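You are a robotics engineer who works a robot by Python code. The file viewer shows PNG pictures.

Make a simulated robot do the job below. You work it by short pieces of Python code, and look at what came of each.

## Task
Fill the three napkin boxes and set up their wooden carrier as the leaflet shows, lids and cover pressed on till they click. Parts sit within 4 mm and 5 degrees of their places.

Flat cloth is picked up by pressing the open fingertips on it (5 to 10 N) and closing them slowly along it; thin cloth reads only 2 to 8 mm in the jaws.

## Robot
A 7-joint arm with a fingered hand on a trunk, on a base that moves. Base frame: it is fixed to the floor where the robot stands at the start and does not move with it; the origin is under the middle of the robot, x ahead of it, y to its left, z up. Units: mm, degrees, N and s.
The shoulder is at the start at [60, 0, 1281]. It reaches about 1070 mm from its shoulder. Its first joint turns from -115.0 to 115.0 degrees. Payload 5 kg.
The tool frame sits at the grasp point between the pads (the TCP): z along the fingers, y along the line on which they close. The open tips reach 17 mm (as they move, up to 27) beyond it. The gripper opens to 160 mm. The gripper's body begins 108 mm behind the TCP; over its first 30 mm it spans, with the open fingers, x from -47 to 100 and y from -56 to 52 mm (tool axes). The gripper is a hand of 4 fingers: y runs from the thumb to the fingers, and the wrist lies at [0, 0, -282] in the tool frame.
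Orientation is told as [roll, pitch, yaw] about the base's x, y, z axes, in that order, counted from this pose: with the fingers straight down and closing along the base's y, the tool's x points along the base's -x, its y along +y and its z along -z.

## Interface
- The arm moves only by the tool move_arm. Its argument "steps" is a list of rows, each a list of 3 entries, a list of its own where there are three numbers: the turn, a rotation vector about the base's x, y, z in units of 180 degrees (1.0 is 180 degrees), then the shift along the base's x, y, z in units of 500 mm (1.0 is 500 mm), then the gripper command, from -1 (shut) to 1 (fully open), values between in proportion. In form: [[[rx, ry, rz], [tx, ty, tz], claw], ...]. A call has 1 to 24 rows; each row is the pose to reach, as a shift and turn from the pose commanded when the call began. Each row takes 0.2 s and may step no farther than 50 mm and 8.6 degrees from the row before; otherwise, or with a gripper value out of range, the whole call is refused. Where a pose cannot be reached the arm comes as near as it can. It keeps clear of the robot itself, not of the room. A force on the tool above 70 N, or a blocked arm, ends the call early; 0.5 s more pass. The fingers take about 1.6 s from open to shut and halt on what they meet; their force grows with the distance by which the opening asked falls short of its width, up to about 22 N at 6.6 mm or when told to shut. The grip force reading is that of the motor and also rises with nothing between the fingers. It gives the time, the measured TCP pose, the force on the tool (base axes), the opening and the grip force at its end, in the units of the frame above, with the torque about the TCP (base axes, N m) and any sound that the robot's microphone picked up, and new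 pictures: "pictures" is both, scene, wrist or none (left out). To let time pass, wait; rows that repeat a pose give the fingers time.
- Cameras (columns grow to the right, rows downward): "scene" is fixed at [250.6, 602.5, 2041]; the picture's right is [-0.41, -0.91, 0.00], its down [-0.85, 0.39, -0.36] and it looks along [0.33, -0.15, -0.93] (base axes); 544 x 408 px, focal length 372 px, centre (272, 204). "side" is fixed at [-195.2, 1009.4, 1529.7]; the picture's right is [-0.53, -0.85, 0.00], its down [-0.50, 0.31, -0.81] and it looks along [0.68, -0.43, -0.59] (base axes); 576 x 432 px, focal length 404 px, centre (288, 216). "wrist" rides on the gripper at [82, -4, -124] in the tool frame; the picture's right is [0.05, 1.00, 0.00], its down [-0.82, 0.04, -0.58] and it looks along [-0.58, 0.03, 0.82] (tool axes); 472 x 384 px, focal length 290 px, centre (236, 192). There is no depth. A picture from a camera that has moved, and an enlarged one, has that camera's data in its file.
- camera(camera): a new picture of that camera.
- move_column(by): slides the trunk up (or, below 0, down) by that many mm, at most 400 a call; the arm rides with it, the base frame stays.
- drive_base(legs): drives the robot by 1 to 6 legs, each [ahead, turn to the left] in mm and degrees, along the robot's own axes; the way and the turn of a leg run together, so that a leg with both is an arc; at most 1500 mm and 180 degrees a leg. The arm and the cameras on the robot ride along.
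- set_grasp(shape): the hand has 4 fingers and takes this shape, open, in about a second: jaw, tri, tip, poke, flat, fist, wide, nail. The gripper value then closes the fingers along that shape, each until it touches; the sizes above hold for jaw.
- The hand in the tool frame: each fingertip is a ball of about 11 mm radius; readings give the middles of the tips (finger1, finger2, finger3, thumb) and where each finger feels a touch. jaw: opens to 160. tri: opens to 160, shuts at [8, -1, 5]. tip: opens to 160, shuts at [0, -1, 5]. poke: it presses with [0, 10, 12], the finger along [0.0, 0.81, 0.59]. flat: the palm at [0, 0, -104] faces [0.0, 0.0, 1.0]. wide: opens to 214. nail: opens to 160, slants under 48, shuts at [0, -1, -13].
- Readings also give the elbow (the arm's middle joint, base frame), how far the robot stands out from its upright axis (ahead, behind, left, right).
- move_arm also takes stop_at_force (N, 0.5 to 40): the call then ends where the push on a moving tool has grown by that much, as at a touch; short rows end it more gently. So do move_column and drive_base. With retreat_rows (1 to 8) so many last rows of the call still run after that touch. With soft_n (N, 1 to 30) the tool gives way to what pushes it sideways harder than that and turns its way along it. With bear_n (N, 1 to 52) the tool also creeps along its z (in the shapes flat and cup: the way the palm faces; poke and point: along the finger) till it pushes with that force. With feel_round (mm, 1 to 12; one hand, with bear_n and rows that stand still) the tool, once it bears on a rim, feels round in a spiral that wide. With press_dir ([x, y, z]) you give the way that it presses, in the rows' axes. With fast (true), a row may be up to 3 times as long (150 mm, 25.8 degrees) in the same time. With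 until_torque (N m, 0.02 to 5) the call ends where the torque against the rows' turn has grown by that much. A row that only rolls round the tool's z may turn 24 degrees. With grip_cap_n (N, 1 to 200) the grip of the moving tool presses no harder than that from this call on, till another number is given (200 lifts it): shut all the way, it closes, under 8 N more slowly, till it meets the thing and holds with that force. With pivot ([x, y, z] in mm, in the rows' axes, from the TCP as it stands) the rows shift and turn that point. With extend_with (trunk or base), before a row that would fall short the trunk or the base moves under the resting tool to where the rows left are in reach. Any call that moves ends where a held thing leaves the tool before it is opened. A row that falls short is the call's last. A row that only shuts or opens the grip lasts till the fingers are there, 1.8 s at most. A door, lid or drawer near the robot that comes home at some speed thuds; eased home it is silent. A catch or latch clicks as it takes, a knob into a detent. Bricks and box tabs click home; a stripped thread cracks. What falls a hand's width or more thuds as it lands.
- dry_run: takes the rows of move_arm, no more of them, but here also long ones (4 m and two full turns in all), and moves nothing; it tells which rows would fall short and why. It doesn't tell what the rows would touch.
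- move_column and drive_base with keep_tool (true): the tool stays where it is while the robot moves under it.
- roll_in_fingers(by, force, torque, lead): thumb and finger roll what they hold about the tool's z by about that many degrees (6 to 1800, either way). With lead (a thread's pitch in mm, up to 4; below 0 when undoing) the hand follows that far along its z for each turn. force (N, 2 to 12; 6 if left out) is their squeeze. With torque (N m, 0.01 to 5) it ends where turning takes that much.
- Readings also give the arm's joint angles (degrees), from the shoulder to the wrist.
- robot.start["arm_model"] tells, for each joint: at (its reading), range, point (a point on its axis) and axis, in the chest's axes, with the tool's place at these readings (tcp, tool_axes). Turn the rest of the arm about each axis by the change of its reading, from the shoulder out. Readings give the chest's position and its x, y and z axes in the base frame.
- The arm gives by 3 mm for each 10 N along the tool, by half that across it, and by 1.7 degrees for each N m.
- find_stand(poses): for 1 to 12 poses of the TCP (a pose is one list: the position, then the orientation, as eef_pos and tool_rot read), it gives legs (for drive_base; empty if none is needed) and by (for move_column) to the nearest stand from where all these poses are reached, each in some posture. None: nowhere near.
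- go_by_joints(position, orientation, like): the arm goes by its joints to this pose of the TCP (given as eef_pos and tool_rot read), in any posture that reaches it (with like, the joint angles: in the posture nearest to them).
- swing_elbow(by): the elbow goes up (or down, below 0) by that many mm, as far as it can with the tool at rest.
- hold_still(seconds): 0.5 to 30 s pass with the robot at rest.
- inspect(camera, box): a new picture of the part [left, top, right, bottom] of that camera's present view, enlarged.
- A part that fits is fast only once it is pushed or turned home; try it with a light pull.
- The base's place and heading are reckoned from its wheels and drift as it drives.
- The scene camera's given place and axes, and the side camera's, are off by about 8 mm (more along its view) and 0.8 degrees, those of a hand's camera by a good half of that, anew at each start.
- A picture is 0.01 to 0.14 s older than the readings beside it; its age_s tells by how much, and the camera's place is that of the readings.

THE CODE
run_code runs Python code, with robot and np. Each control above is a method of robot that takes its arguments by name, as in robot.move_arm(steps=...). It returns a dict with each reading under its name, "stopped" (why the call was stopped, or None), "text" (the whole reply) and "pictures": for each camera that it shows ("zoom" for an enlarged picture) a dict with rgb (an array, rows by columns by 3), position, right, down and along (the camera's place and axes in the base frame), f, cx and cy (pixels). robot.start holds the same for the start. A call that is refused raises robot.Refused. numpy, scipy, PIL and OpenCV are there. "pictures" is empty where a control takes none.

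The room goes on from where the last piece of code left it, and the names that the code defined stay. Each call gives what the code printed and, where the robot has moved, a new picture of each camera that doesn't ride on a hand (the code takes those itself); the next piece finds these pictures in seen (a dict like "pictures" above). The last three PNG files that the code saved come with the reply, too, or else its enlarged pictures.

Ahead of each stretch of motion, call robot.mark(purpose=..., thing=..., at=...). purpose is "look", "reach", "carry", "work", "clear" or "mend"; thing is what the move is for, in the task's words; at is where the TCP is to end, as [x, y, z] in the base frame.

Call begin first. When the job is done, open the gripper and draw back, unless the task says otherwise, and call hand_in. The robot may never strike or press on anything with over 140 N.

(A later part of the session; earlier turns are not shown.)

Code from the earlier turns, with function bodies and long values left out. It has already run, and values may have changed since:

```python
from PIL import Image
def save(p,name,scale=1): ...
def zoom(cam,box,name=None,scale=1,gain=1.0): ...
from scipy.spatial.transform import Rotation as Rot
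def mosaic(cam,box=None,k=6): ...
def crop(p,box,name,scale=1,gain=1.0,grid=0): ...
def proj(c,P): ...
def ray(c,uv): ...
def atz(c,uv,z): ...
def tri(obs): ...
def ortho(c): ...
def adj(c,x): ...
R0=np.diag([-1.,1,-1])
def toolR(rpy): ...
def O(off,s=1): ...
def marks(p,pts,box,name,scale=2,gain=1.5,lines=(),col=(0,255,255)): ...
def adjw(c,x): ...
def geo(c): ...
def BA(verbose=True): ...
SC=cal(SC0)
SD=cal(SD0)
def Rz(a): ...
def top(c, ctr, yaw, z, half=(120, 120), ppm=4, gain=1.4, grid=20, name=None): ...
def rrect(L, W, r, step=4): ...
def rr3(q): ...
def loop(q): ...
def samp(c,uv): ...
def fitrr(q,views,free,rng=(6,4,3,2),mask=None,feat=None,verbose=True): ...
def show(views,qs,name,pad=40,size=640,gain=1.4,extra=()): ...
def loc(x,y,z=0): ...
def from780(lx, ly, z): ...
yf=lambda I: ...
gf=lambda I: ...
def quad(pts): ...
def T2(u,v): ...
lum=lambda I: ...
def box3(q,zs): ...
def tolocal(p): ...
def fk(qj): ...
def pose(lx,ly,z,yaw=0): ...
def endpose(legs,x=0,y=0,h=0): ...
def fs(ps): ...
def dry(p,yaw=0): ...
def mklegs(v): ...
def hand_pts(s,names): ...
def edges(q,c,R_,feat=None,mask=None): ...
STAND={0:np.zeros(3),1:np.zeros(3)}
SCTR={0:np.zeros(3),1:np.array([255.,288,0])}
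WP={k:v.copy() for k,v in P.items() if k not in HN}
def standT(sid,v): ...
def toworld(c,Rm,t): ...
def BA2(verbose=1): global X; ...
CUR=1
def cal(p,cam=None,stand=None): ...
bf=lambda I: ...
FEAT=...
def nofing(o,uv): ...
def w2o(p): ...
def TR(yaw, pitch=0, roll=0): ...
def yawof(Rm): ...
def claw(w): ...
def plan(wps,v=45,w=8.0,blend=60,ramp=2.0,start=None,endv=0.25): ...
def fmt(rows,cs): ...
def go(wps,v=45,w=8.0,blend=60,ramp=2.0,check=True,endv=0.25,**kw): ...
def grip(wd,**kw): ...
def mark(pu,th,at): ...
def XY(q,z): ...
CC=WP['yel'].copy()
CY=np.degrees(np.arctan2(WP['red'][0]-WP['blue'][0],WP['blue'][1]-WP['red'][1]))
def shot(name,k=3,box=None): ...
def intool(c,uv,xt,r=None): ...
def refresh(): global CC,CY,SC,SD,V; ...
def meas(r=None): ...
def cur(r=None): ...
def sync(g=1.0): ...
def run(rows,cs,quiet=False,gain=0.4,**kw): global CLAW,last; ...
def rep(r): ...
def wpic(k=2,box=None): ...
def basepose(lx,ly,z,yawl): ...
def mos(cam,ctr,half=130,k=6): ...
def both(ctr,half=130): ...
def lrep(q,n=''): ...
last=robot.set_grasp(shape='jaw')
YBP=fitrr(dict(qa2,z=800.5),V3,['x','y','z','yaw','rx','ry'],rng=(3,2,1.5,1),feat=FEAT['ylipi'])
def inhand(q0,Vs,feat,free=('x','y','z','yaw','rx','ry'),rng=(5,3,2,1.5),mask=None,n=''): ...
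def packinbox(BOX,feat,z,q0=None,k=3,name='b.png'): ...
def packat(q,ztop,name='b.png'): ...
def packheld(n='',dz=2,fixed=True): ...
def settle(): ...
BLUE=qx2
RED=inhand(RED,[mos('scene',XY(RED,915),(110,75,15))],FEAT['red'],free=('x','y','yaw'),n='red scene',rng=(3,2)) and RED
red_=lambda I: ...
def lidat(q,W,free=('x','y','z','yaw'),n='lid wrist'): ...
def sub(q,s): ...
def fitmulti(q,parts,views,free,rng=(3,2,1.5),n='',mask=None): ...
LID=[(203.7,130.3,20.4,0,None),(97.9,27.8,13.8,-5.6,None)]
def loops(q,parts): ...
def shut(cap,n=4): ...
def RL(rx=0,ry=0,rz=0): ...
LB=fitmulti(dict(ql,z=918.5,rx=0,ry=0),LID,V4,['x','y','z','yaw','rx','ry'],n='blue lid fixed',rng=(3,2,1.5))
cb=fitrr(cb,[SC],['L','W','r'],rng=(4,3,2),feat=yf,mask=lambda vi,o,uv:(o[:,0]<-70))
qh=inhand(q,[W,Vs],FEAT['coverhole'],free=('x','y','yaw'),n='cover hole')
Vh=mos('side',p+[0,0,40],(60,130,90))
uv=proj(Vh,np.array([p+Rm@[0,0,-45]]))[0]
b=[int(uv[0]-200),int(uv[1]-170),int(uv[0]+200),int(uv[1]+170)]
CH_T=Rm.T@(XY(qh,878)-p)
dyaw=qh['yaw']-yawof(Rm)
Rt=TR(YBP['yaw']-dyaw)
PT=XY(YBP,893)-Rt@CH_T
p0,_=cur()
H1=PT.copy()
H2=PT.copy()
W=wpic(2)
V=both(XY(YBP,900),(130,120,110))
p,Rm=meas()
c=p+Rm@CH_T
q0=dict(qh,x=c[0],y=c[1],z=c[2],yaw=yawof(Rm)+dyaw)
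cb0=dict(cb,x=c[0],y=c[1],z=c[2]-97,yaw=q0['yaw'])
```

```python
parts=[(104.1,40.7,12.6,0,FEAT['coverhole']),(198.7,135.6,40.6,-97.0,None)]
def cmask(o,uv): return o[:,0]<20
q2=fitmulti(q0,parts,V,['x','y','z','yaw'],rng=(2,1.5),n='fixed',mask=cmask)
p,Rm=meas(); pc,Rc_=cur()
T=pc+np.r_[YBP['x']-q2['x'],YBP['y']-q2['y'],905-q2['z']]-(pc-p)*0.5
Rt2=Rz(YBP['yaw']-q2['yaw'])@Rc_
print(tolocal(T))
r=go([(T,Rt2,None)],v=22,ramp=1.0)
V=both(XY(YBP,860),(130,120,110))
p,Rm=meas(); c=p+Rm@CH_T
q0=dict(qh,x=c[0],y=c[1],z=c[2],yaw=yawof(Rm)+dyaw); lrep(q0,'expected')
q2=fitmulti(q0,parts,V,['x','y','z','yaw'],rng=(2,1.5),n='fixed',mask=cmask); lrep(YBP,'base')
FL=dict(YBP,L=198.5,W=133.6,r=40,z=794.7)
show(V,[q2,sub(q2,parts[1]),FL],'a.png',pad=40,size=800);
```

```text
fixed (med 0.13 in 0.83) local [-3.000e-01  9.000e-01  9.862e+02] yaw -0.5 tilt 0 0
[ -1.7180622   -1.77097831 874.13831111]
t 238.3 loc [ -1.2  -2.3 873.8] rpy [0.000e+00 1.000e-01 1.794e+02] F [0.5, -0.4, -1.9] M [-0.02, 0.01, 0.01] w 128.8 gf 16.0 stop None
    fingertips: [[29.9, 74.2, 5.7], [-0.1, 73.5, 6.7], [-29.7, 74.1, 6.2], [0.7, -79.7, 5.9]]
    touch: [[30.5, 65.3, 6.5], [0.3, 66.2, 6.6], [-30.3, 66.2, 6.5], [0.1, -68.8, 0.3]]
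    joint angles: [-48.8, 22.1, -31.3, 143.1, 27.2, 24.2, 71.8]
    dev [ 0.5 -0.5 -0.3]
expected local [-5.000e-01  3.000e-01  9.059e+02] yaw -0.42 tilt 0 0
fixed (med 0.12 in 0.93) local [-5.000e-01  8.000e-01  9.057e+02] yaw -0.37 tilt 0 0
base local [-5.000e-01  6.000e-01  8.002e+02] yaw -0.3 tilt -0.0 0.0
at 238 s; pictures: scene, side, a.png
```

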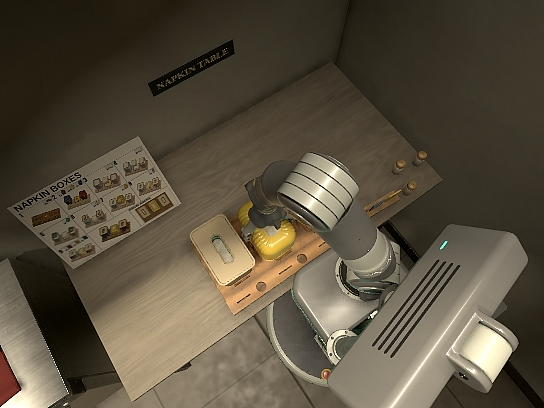

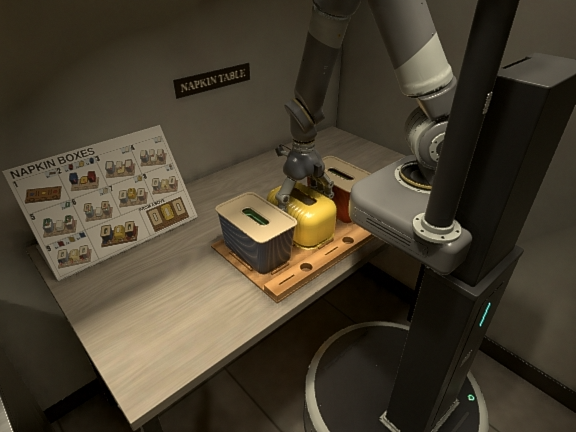

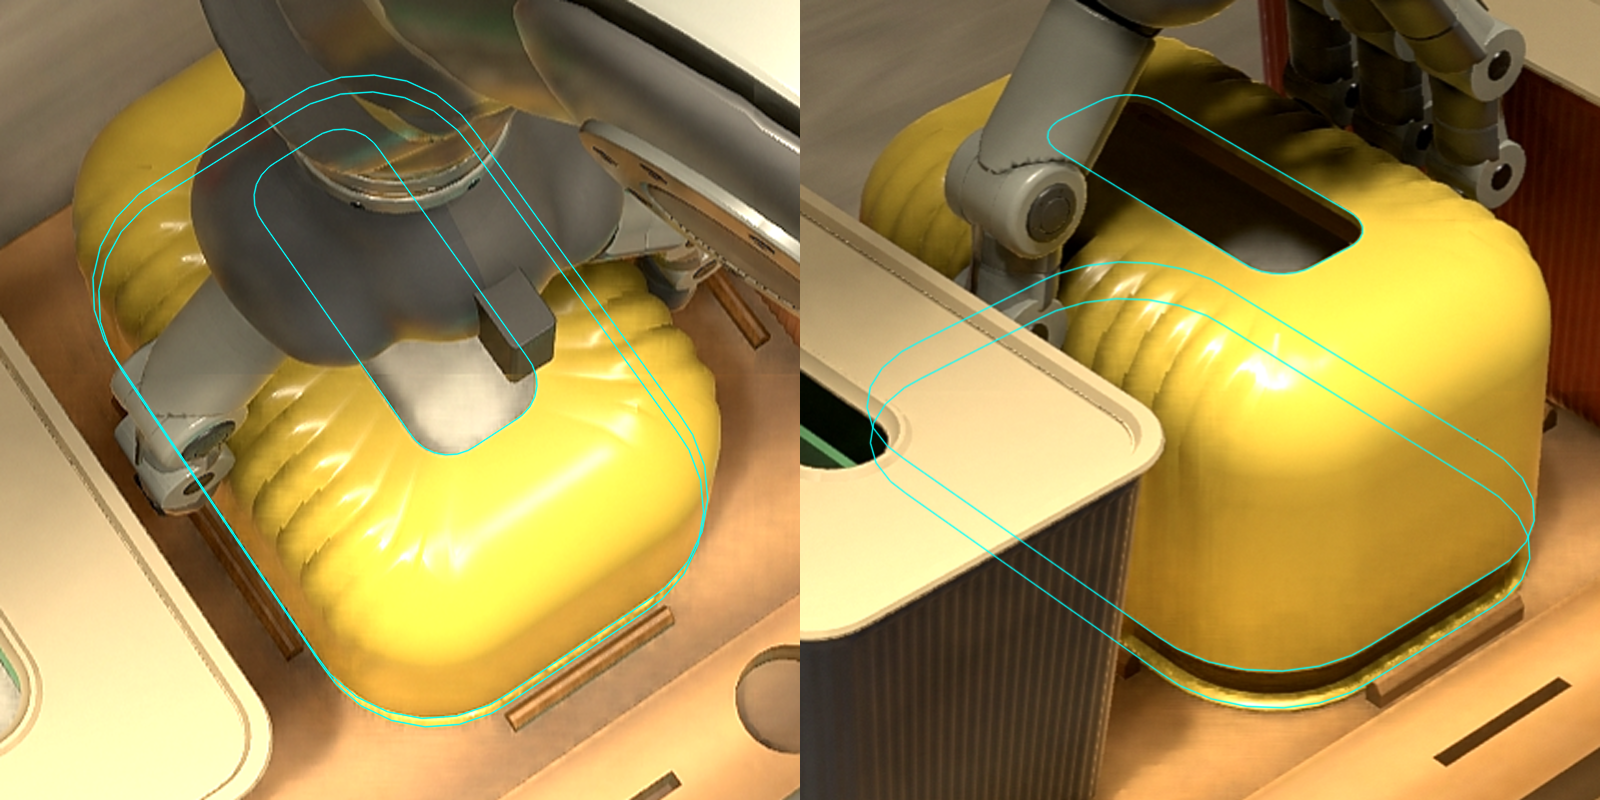

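```python
mark('work','yellow cover',PT)
rows=np.zeros((7,6)); rows[:,2]=-np.array([4,7.5,10,12,14,15.5,17])
r=run(rows,[-1]*7,stop_at_force=11)
print(r['text'])
```

```text
t 240.3 loc [ -1.5  -1.3 860.6] rpy [2.000e-01 1.000e-01 1.793e+02] F [-0.9, 0.0, 2.2] M [-0.09, 0.01, 0.05] w 128.7 gf 15.6 stop stopped in row 7: the force on the tool changed by as much as was asked; the commanded pose now lies on the row's line, as far along as the tool got
    fingertips: [[29.9, 74.2, 5.7], [-0.1, 73.5, 6.7], [-29.9, 74.0, 6.7], [0.1, -78.5, 4.0]]
    touch: [[30.4, 64.7, 6.2], [-0.1, 66.7, 6.8], [-30.3, 66.0, 7.1], [-0.1, -69.0, -0.5]]
    joint angles: [-46.1, 24.1, -28.3, 143.0, 30.7, 21.9, 69.7]
    heard: snap
    dev [0.1 0.5 0. ]
t: 240.3
eef_pos: [596.0, 451.2, 860.6]
tool_rot: [0.2, 0.1, -171.0]
ft_force: [-0.9, 0.0, 2.2]
moment: [-0.09, 0.01, 0.05]
grip_width: 128.7
gripper_force: 15.6
shape: jaw
fingertips: [[29.9, 74.2, 5.7], [-0.1, 73.5, 6.7], [-29.9, 74.0, 6.7], [0.1, -78.5, 4.0]]
touch: [[30.4, 64.7, 6.2], [-0.1, 66.7, 6.8], [-30.3, 66.0, 7.1], [-0.1, -69.0, -0.5]]
joint angles: [-46.1, 24.1, -28.3, 143.0, 30.7, 21.9, 69.7]
elbow: [435.6, 446.7, 1503.5]
joints allow a turn about the tool's z of: [150.0, -330.0]
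trunk travel left (down, up): [-774.0, 216.0]
robot x, y, heading: [255.0, 287.5, 9.2]
stands out: [471.0, 302.0, 345.0, 345.0]
chest position: [252.5, 288.6, 1165.2]
chest axes: [[0.9871, 0.1601, 0.0], [-0.1601, 0.9871, -0.0001], [0.0, 0.0001, 1.0]]
heard: snap
stopped in row 7: the force on the tool changed by as much as was asked; the commanded pose now lies on the row's line, as far along as the tool got
at 240 s; pictures: scene, side
```

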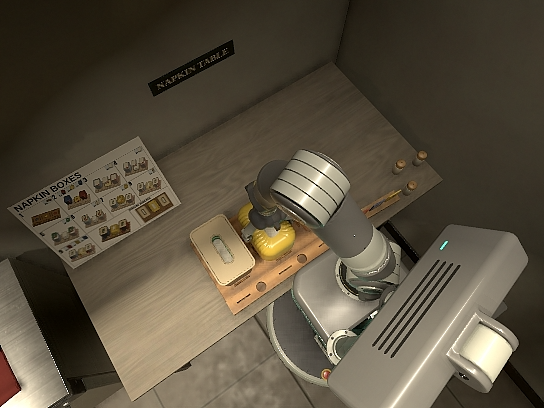

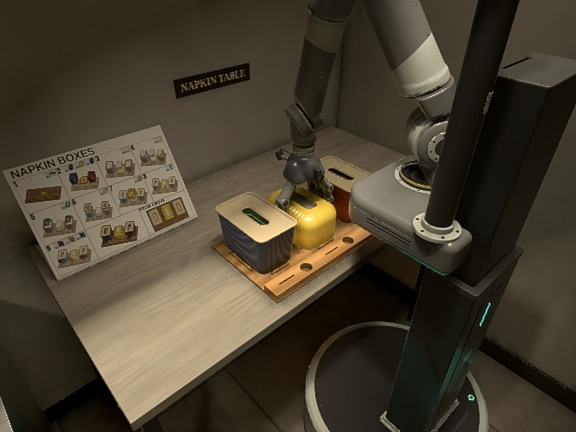

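```python
V0=both(XY(YBP,850),(130,120,110))
q3=fitmulti(dict(q2,z=892.5),parts,V0,['x','y','z','yaw'],rng=(2,1.5),n='seated',mask=cmask)
rows=np.zeros((5,6)); rows[:,2]=[1.5,3,4,4,4]
r=run(rows,[-1]*5,stop_at_force=8)
V=both(XY(YBP,850),(130,120,110))
q4=fitmulti(dict(q3,z=895),parts,V,['x','y','z','yaw'],rng=(2,1.5),n='pulled',mask=cmask)
uv=proj(V[1],np.array([loc(-95,30,797)]))[0]; b=[uv[0]-150,uv[1]-80,uv[0]+150,uv[1]+60]
Image.fromarray(np.vstack([marks(V0[1],[],b,None,4,1.2),marks(V[1],[],b,None,4,1.2)])).save('a.png')
```

```text
seated (med 0.25 in 0.71) local [-4.000e-01  1.100e+00  8.931e+02] yaw 0.56 tilt 0 0
t 241.4 loc [ -0.9  -1.7 864.5] rpy [0.000e+00 1.000e-01 1.793e+02] F [-0.6, 0.8, -3.0] M [-0.01, 0.04, -0.01] w 128.7 gf 15.5 stop None
    mean force: [0.28, 0.05, -3.32]
    fingertips: [[29.9, 74.2, 5.7], [-0.1, 73.5, 6.7], [-29.9, 74.0, 6.7], [0.1, -78.5, 4.0]]
    touch: [[30.0, 65.2, 6.6], [-0.1, 66.6, 7.8], [-30.0, 65.5, 6.9], [-0.4, -68.6, 0.0]]
    joint angles: [-46.4, 23.6, -28.8, 143.0, 30.1, 22.4, 70.0]
    dev [ 0.6  0.  -0.1]
pulled (med 0.14 in 0.81) local [-4.000e-01  1.000e+00  8.957e+02] yaw -0.13 tilt 0 0
at 241 s; pictures: scene, side, a.png
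```

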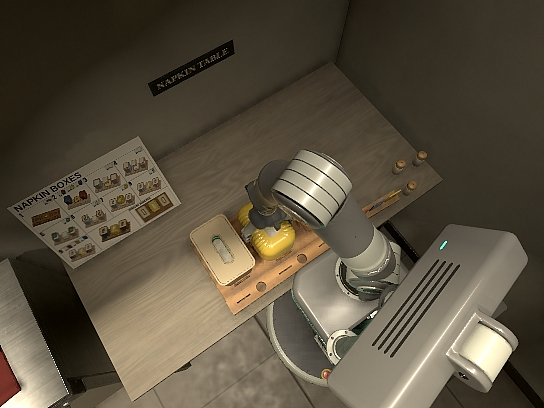

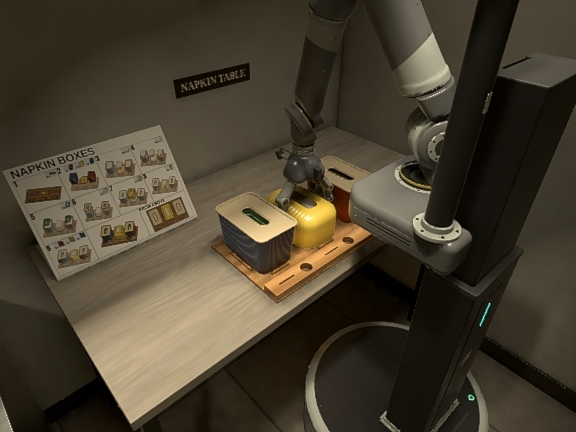

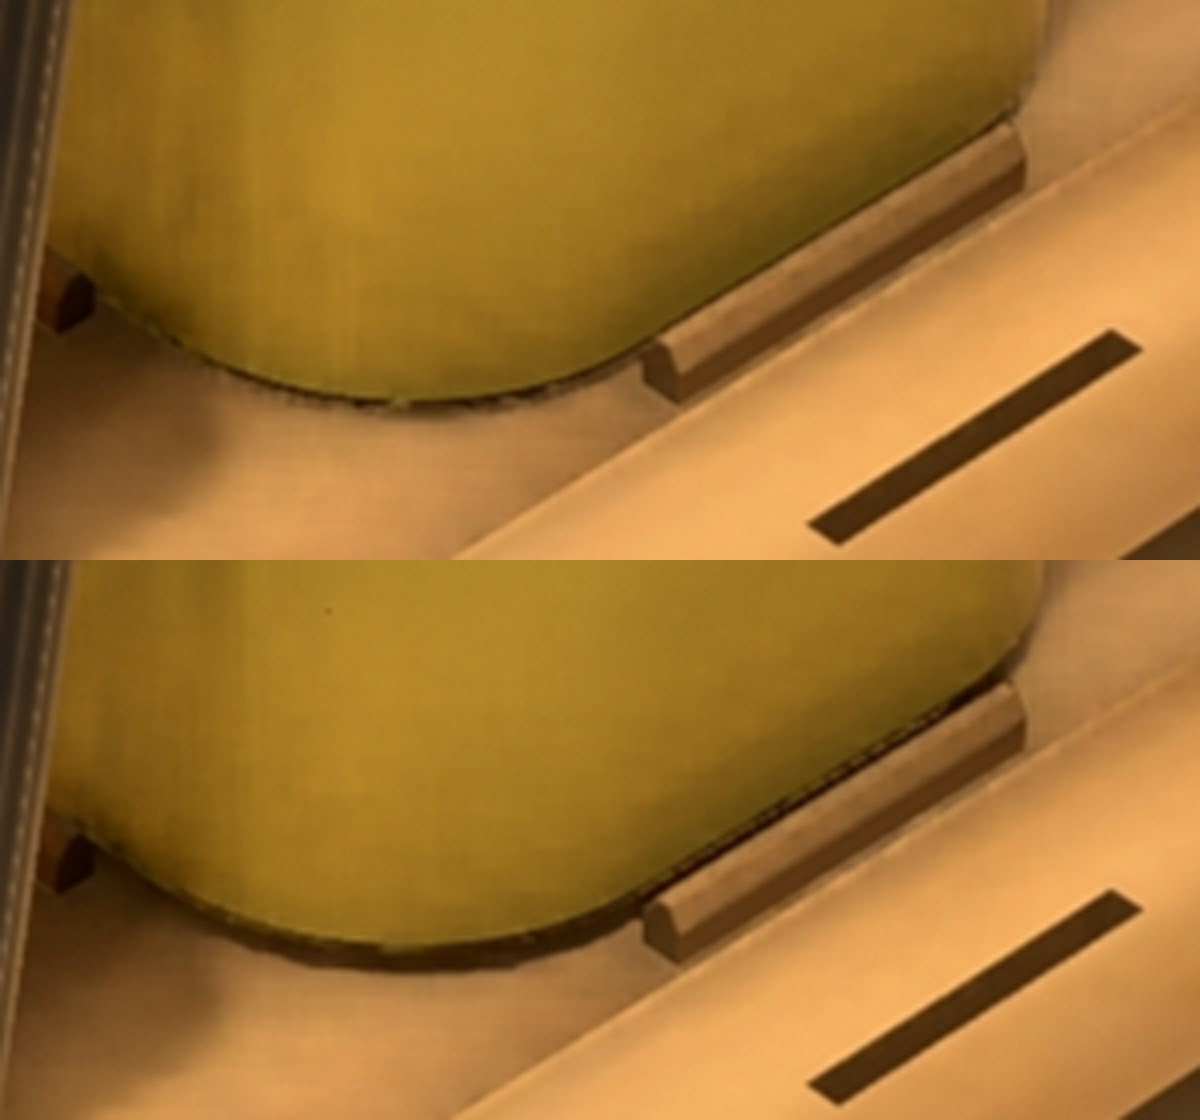

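```python
rows=np.zeros((2,6)); rows[:,2]=[-2,-3.8]; 
r=run(rows,[-1]*2,stop_at_force=6)
mark('clear','yellow cover',meas()[0]+[0,0,105])
r=grip(141)
```

```text
t 242.3 loc [-9.000e-01 -5.000e-01  8.608e+02] rpy [1.000e-01 1.000e-01 1.794e+02] F [-0.4, 1.3, -0.6] M [-0.11, -0.02, 0.0] w 128.7 gf 16.1 stop None
    fingertips: [[29.9, 74.2, 5.7], [-0.1, 73.5, 6.7], [-29.9, 74.0, 6.7], [0.1, -78.5, 4.0]]
    touch: [[29.9, 64.0, 6.5], [0.2, 65.1, 6.9], [-30.4, 66.2, 6.7], [-0.4, -70.0, 0.0]]
    joint angles: [-46.0, 24.1, -28.2, 143.0, 30.8, 21.8, 69.7]
    dev [0.5 1.2 0. ]
t 243.5 loc [-9.000e-01 -3.000e-01  8.606e+02] rpy [0.000e+00 1.000e-01 1.793e+02] F [-1.0, 0.3, -0.8] M [0.01, 0.0, 0.01] w 140.8 gf 0.1 stop None
    mean force: [-0.19, -0.03, 0.22]
    fingertips: [[29.7, 80.2, 6.0], [0.0, 79.8, 7.4], [-29.6, 81.2, 5.5], [-0.6, -84.3, 3.9]]
    joint angles: [-45.7, 24.0, -28.0, 143.0, 30.9, 21.8, 69.4]
    dev [ 0.5  1.2 -0.2]
at 244 s; pictures: scene, side
```

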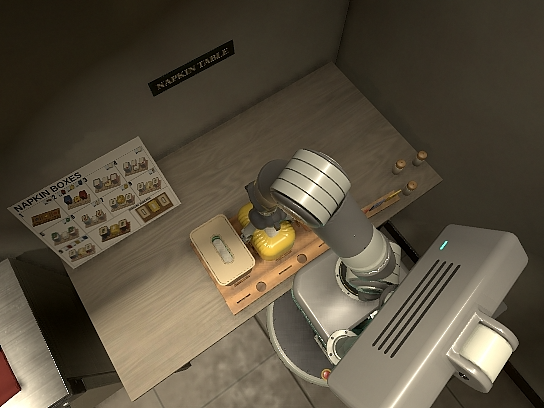

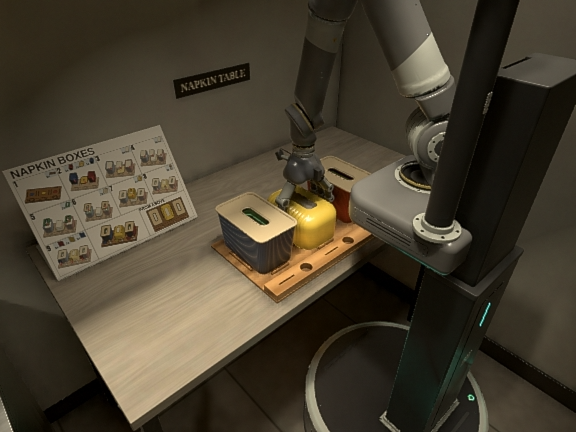

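```python
c0=loc(-120,-470,0)
a=top(SC,c0,CY,812,half=(100,230),ppm=3.4,gain=1.7,name='a.png')
a=top(SD,c0,CY,812,half=(100,230),ppm=3.4,gain=2.0,name='b.png')
a=top(SC,loc(-150,0,0),CY,811.7,half=(50,260),ppm=3.2,gain=1.2,name='c.png')
```

```text
at 244 s; pictures: a.png, b.png, c.png
```

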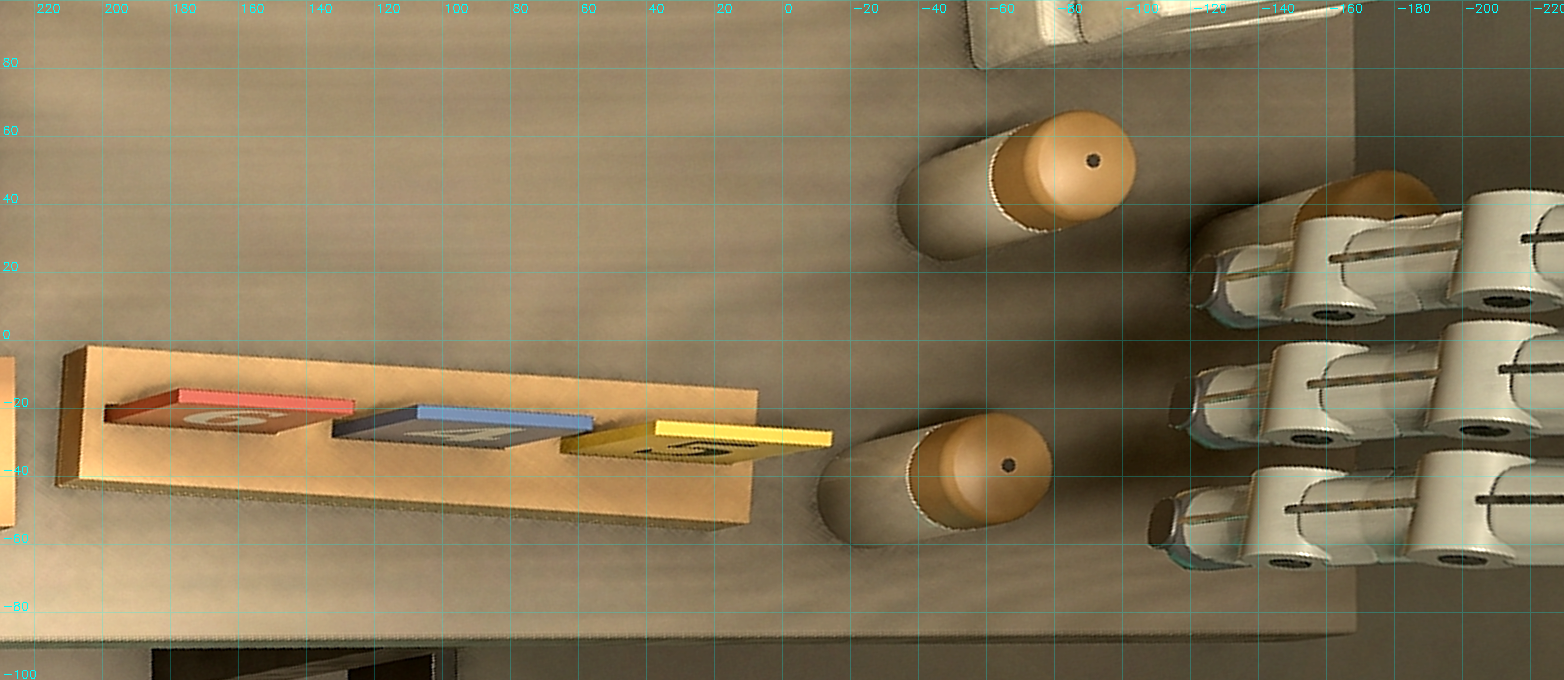

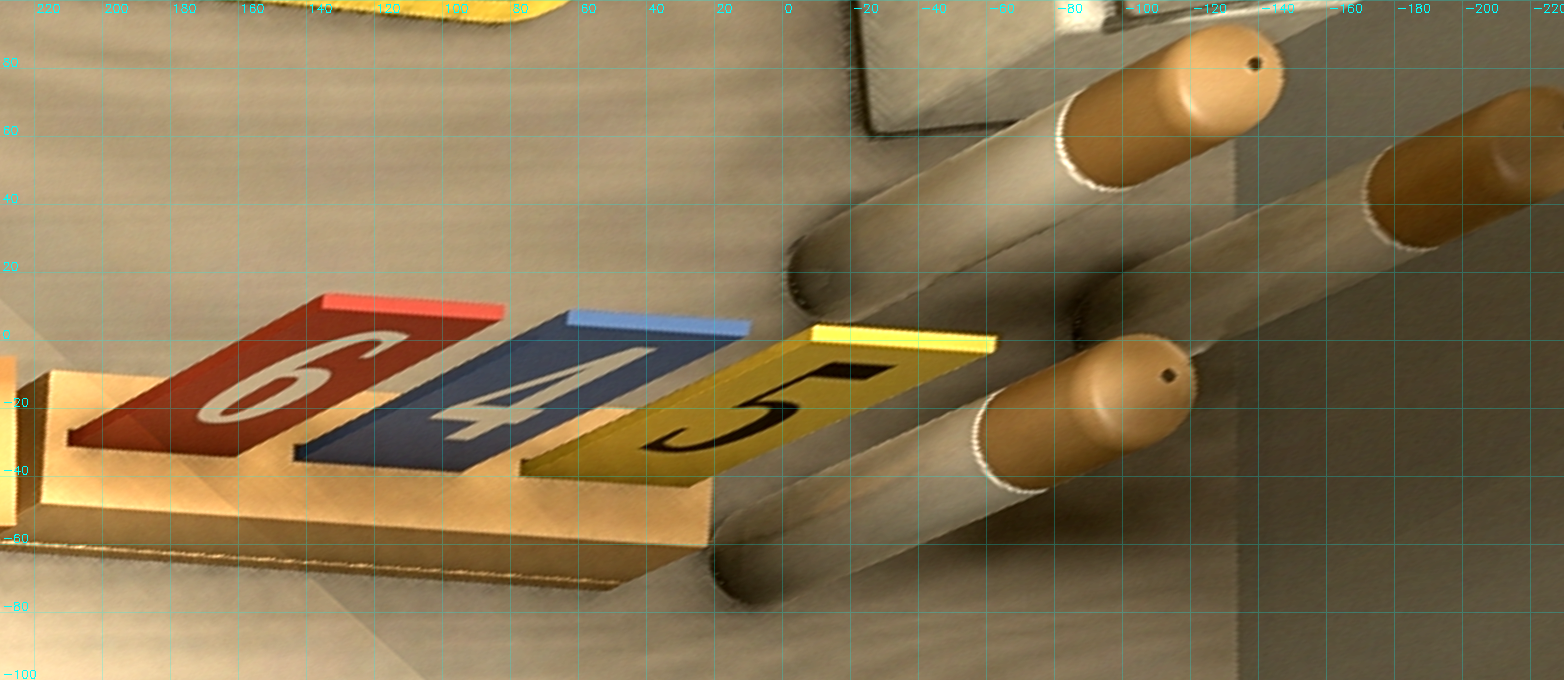

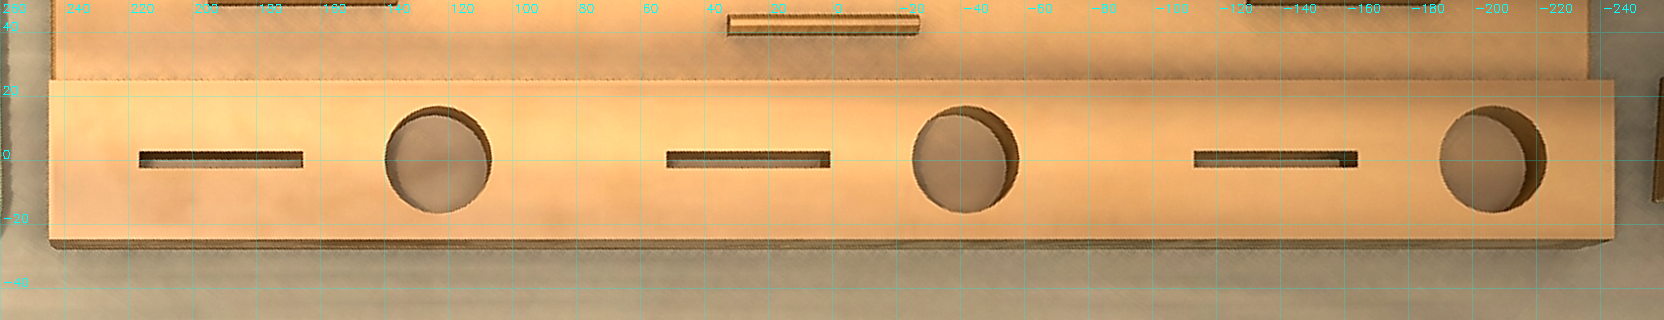

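```python
def tp(c,px,py,ppm=3.4,half=(100,230),z=812):
    P=loc(-120+half[0]-py/ppm,-470+half[1]-px/ppm,z); return proj(c,np.array([P]))[0]
def tri2(a,b):
    ua,ub=tp(SC,*a),tp(SD,*b)
    da,db=ray(SC,np.array([ua]))[0],ray(SD,np.array([ub]))[0]
    A=np.stack([da,-db],1); s=np.linalg.lstsq(A,SD['position']-SC['position'],rcond=None)[0]
    p1,p2=SC['position']+da*s[0],SD['position']+db*s[1]
    return (p1+p2)/2,np.linalg.norm(p1-p2)
CD={}
for n,a,b in [('red',(266,401),(413,306)),('blue',(504,417),(658,323)),('yellow',(743,433),(903,338))]:
    P,e=tri2(a,b); print(n,tolocal(P).round(1),round(e,1))
    q=fitrr(dict(x=P[0],y=P[1],z=P[2],yaw=CY-3.8,L=4,W=50,r=0.2),[SC,SD],['x','y','z','yaw','L','W'],rng=(1.5,1,1),feat=None); lrep(q,n); CD[n]=q
P,e=tri2((87,346),(50,371)); print('stand corner',tolocal(P).round(1),e)
P,e=tri2((79,479),(42,503)); print('stand corner',tolocal(P).round(1),e)
P,e=tri2((750,523),(707,548)); print('stand corner',tolocal(P).round(1),e)
for n,a,b in [('A',(1008,464),(1168,376)),('B',(1093,160),(1255,64))]:
    P,e=tri2(a,b); print(n,tolocal(P).round(1),round(e,1))
SL={};HO={}
for n,y in [('blue',191),('yellow',26),('red',-139)]:
    P=loc(-149.7,y,811.7)
    q=fitrr(dict(x=P[0],y=P[1],z=P[2],yaw=CY,L=5,W=51,r=0.2),[SC,SD],['x','y','z','yaw','L','W'],rng=(1.5,1,1),feat=lambda I:-lum(I)); lrep(q,n); SL[n]=q
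for n in ['h1','h2','h3']:
    P=WP[n]
    q=fitrr(dict(x=P[0],y=P[1],z=811.7,yaw=CY,L=33.6,W=33.6,r=16.75),[SC,SD],['x','y','z'],rng=(1.5,1,1),feat=lambda I:-lum(I)); lrep(q,n); HO[n]=q
show([SC,SD],list(CD.values()),'a.png',pad=60,size=800,gain=1.7); show([SC,SD],[SL['yellow'],HO['h2']],'b.png',pad=30,size=800,gain=1.1);
```

```text
red [-144.  -300.4  854.1] 0.2
{'x': 508.2, 'y': 132.6, 'z': 854.0, 'yaw': 6.0, 'L': 3.9, 'W': 49.6, 'r': 0.2} med 0.11 in 1.0
red local [-144.  -300.5  854. ] yaw -3.79 tilt 0 0
blue [-148.7 -368.1  854.1] 0.0
{'x': 515.1, 'y': 65.0, 'z': 854.1, 'yaw': 6.1, 'L': 3.9, 'W': 49.9, 'r': 0.2} med 0.09 in 1.0
blue local [-148.7 -368.3  854.1] yaw -3.71 tilt 0 0
yellow [-153.1 -435.8  854.3] 0.3
{'x': 522.1, 'y': -2.6, 'z': 854.2, 'yaw': 6.0, 'L': 4.0, 'W': 50.0, 'r': 0.2} med 0.09 in 1.0
yellow local [-153.3 -436.1  854.2] yaw -3.75 tilt 0 0
stand corner [-119.9 -270.1  800.2] 0.043703994014802225
stand corner [-159.4 -267.7  800.2] 0.010391506150309156
stand corner [-172.4 -467.2  799.7] 0.1315288471186101
A [-161.9 -512.4  852.3] 0.2
B [ -75.3 -536.5  852.3] 0.1
{'x': 418.9, 'y': 615.9, 'z': 812.1, 'yaw': 9.8, 'L': 5.1, 'W': 51.0, 'r': 0.2} med 0.08 in 1.0
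blue local [-150.   190.9  812.1] yaw 0.02 tilt 0 0
{'x': 446.9, 'y': 453.6, 'z': 812.1, 'yaw': 9.8, 'L': 5.1, 'W': 51.0, 'r': 0.2} med 0.07 in 1.0
yellow local [-149.9   26.2  812.1] yaw 0.02 tilt 0 0
{'x': 475.0, 'y': 291.2, 'z': 812.2, 'yaw': 9.8, 'L': 4.9, 'W': 51.0, 'r': 0.2} med 0.07 in 1.0
red local [-149.8 -138.6  812.2] yaw 0.02 tilt 0 0
{'x': 430.4, 'y': 549.0, 'z': 812.1, 'yaw': 9.8, 'L': 33.6, 'W': 33.6, 'r': 16.8} med 0.1 in 1.0
h1 local [-150.   123.1  812.1] yaw 0.0 tilt 0 0
{'x': 458.5, 'y': 386.7, 'z': 812.1, 'yaw': 9.8, 'L': 33.6, 'W': 33.6, 'r': 16.8} med 0.11 in 1.0
h2 local [-149.9  -41.7  812.1] yaw 0.0 tilt 0 0
{'x': 486.5, 'y': 224.3, 'z': 812.2, 'yaw': 9.8, 'L': 33.6, 'W': 33.6, 'r': 16.8} med 0.13 in 1.0
h3 local [-149.9 -206.4  812.2] yaw 0.0 tilt 0 0
at 244 s; pictures: a.png, b.png
```

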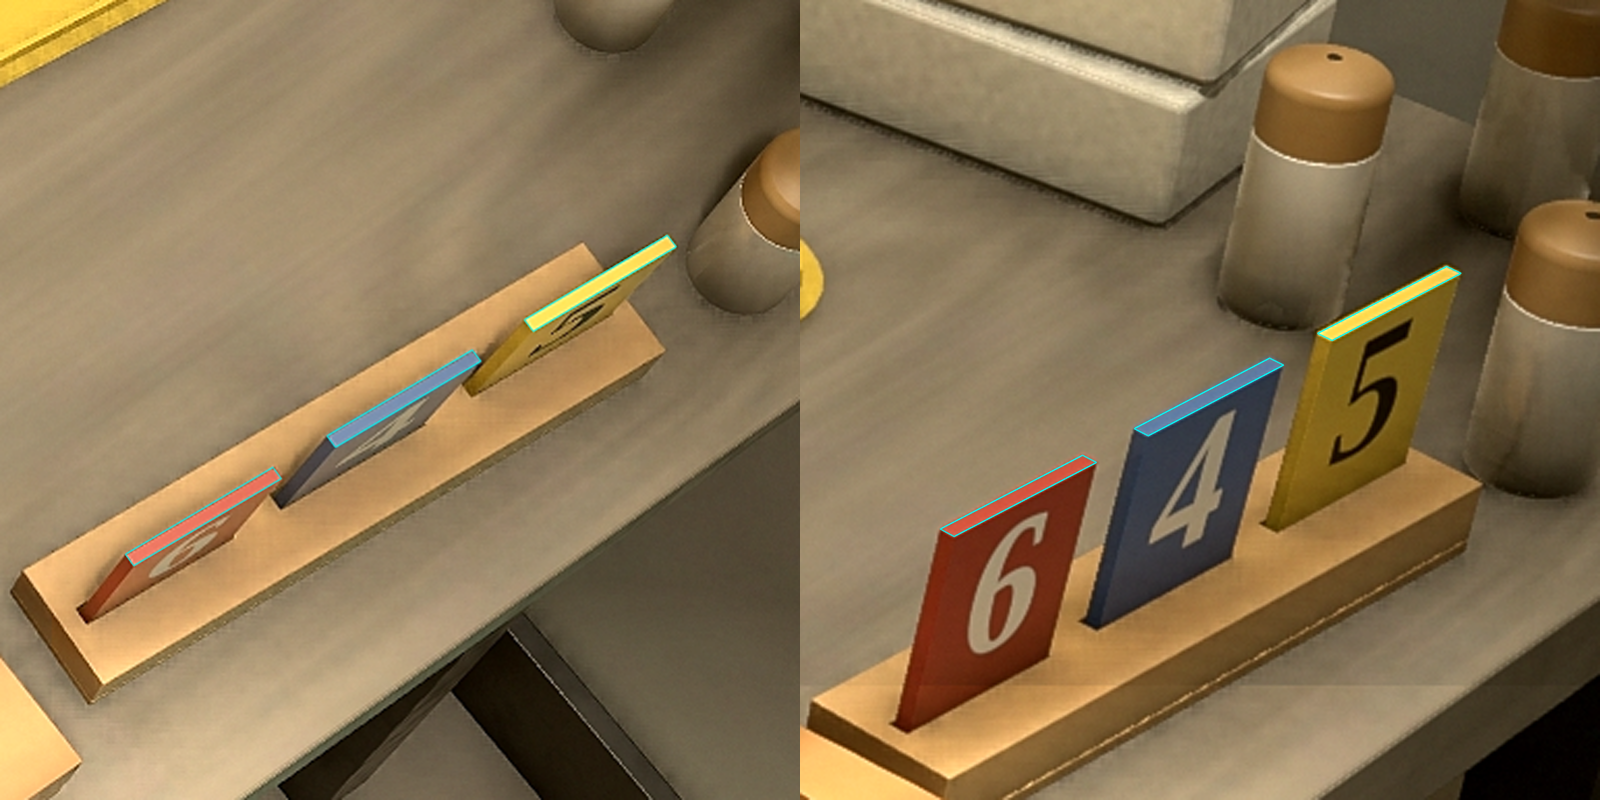

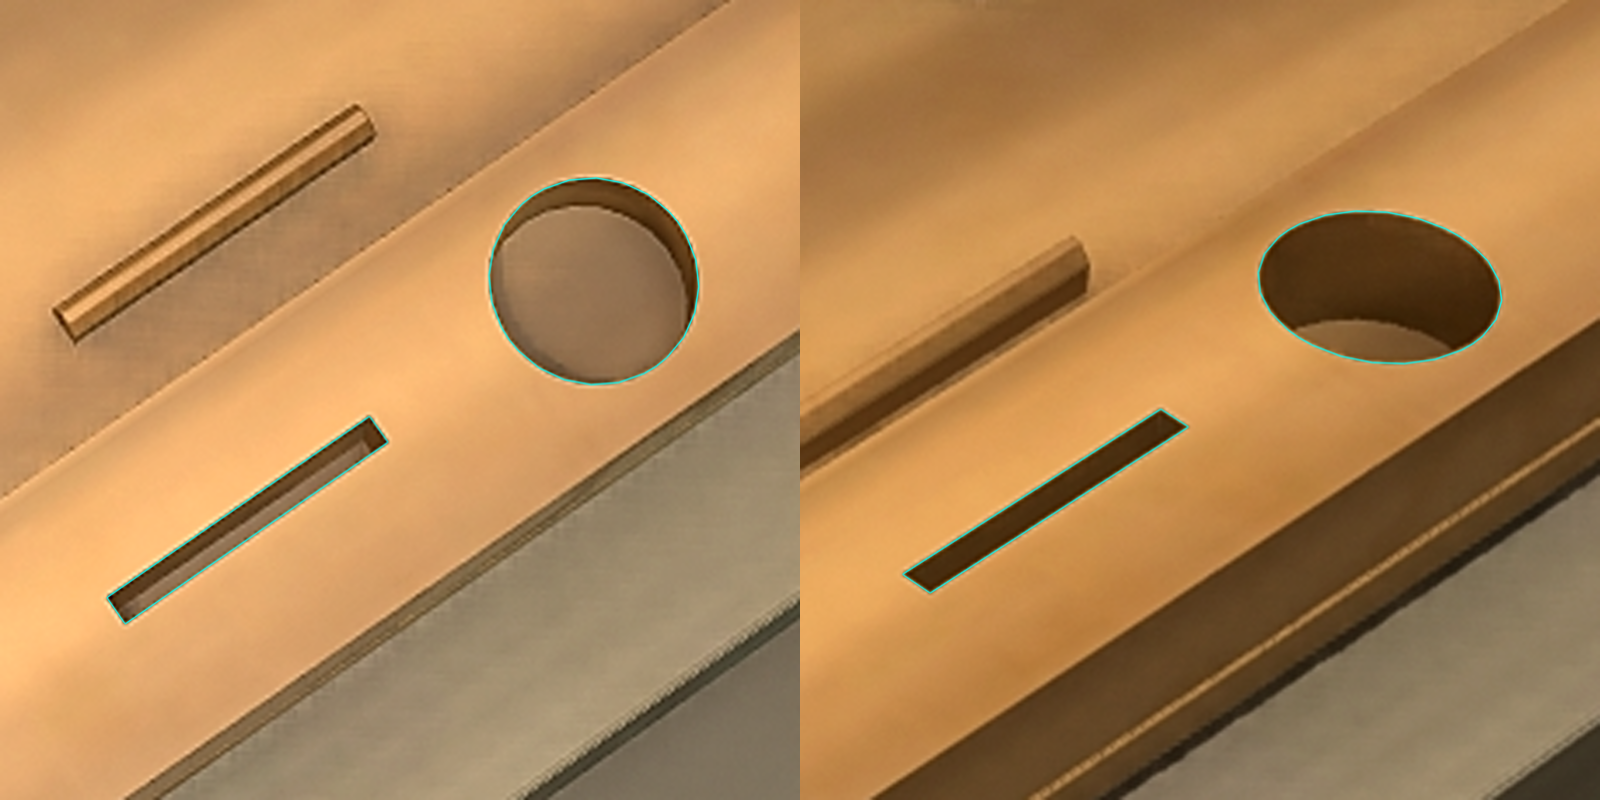

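```python
print(STAND,SCTR)
p0,R_=cur()
r=go([(p0+[0,0.3,100],None,141)],v=28,ramp=1.5)
V=both(XY(YBP,850),(130,120,110))
q5=fitmulti(dict(q3,z=893,yaw=CY),parts[:1],V,['x','y','z','yaw'],rng=(2,1.5),n='cover',mask=cmask)
show(V,[q5,sub(q5,parts[1])],'a.png',pad=60,size=800,gain=1.2);
```

```text
{0: array([0., 0., 0.]), 1: array([2.03118271, 0.12776815, 0.04873779])} {0: array([0., 0., 0.]), 1: array([255., 288.,   0.])}
t 245.2 loc [ -1.4  -1.8 959.8] rpy [0.000e+00 1.000e-01 1.793e+02] F [0.1, 0.7, -0.7] M [-0.02, 0.01, 0.02] w 141.1 gf 0.1 stop None
    fingertips: [[29.7, 80.2, 6.0], [0.0, 79.8, 7.4], [-29.6, 81.2, 5.5], [-0.6, -84.3, 3.9]]
    joint angles: [-65.1, 6.9, -47.4, 141.7, -0.9, 39.2, 90.2]
    dev [-0.  -0.5 -1. ]
cover (med 0.09 in 1.00) local [-3.000e-01  9.000e-01  8.933e+02] yaw -0.12 tilt 0 0
at 245 s; pictures: scene, side, a.png
```

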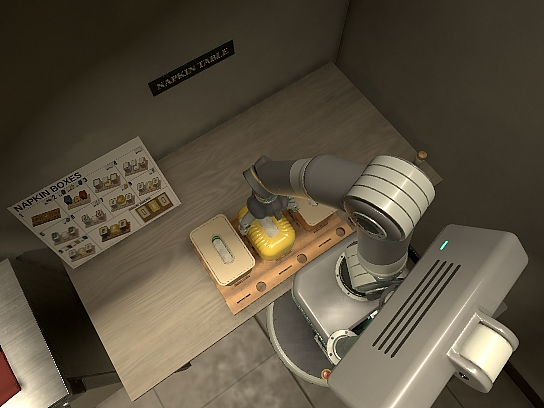

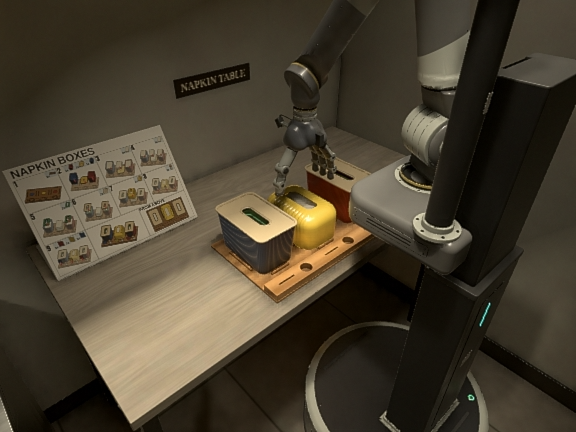

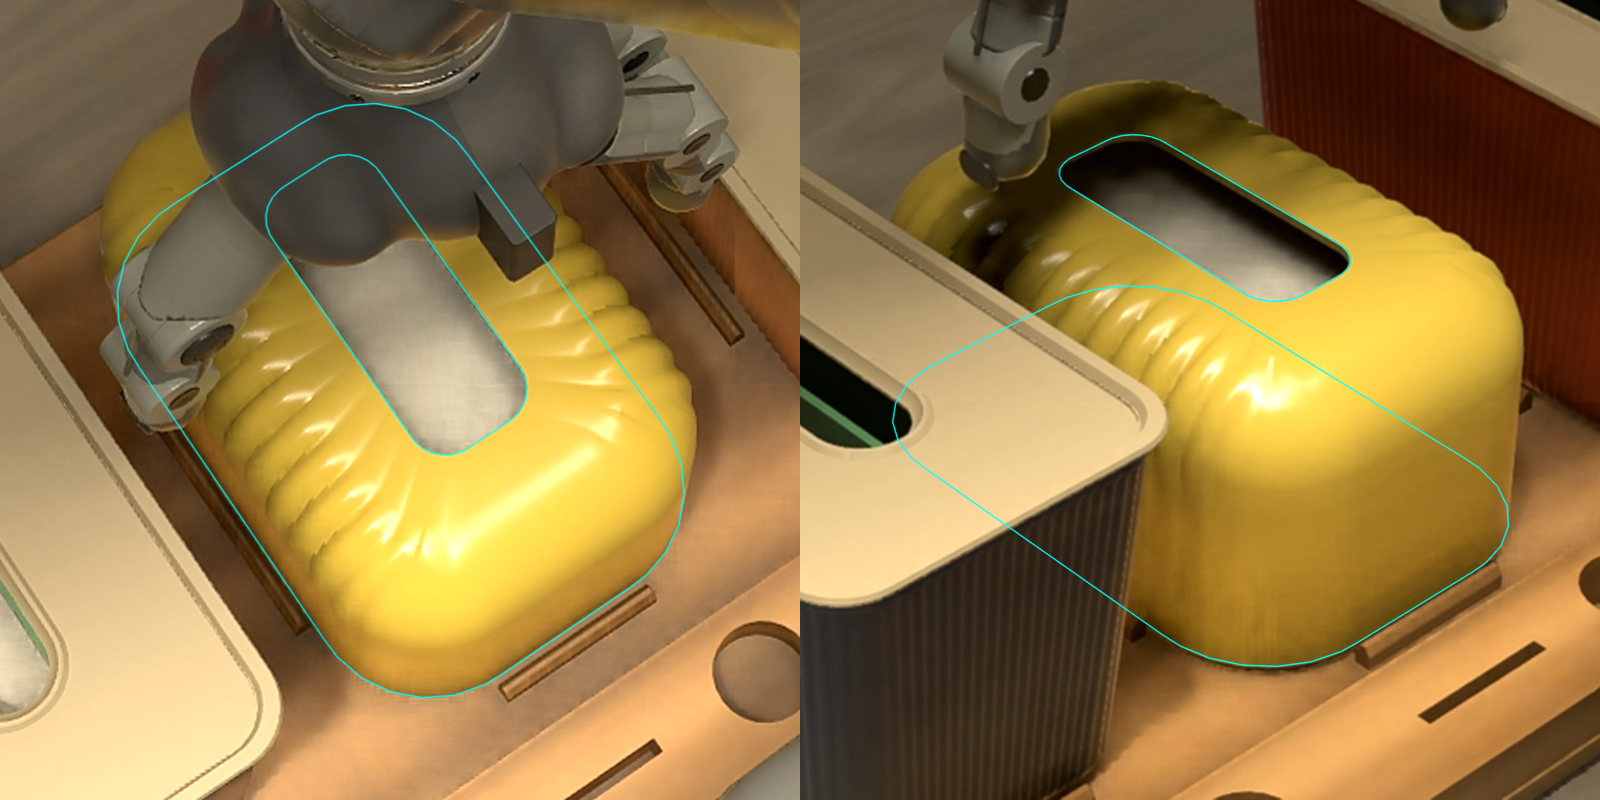

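```python
crop(SD,[10,1000,1250,1720],'a.png',1.3,1.6) if False else marks(SD,[],[200,1020,1250,1700],'a.png',1.6,1.7)
marks(SC,[],[300,950,1130,1640],'b.png',2,1.7)
def pose6(p,Rm):
    Rs,t=standT(CUR,STAND[CUR]); e=Rot.from_matrix(Rs.T@Rm@R0).as_euler('xyz',degrees=True)
    return [float(v) for v in np.r_[w2o(p),e]]
ps=[pose6(loc(-92,-624,844),TR(CY-80)),pose6(loc(-150,123,856),TR(CY+15)),pose6(loc(-150,-206,856),TR(CY+15)),
    pose6(loc(-150,-139,856),RL(0,-20,0)@TR(CY-90)),pose6(loc(-150,26,856),RL(0,-20,0)@TR(CY-90)),pose6(loc(-150,191,856),RL(0,-20,0)@TR(CY-90))]
print((Rz(-CY)@RL(0,-20,0)@TR(CY-90)).round(2))
print(robot.find_stand(poses=ps)['text'])
```

```text
[[-0.    0.94  0.34]
 [ 1.    0.   -0.  ]
 [-0.    0.34 -0.94]]
legs: [[0.0, 26.6], [-167.7, 0.0], [0.0, -26.6]]
by: 200.0
at 245 s; pictures: scene, side, a.png, b.png
```

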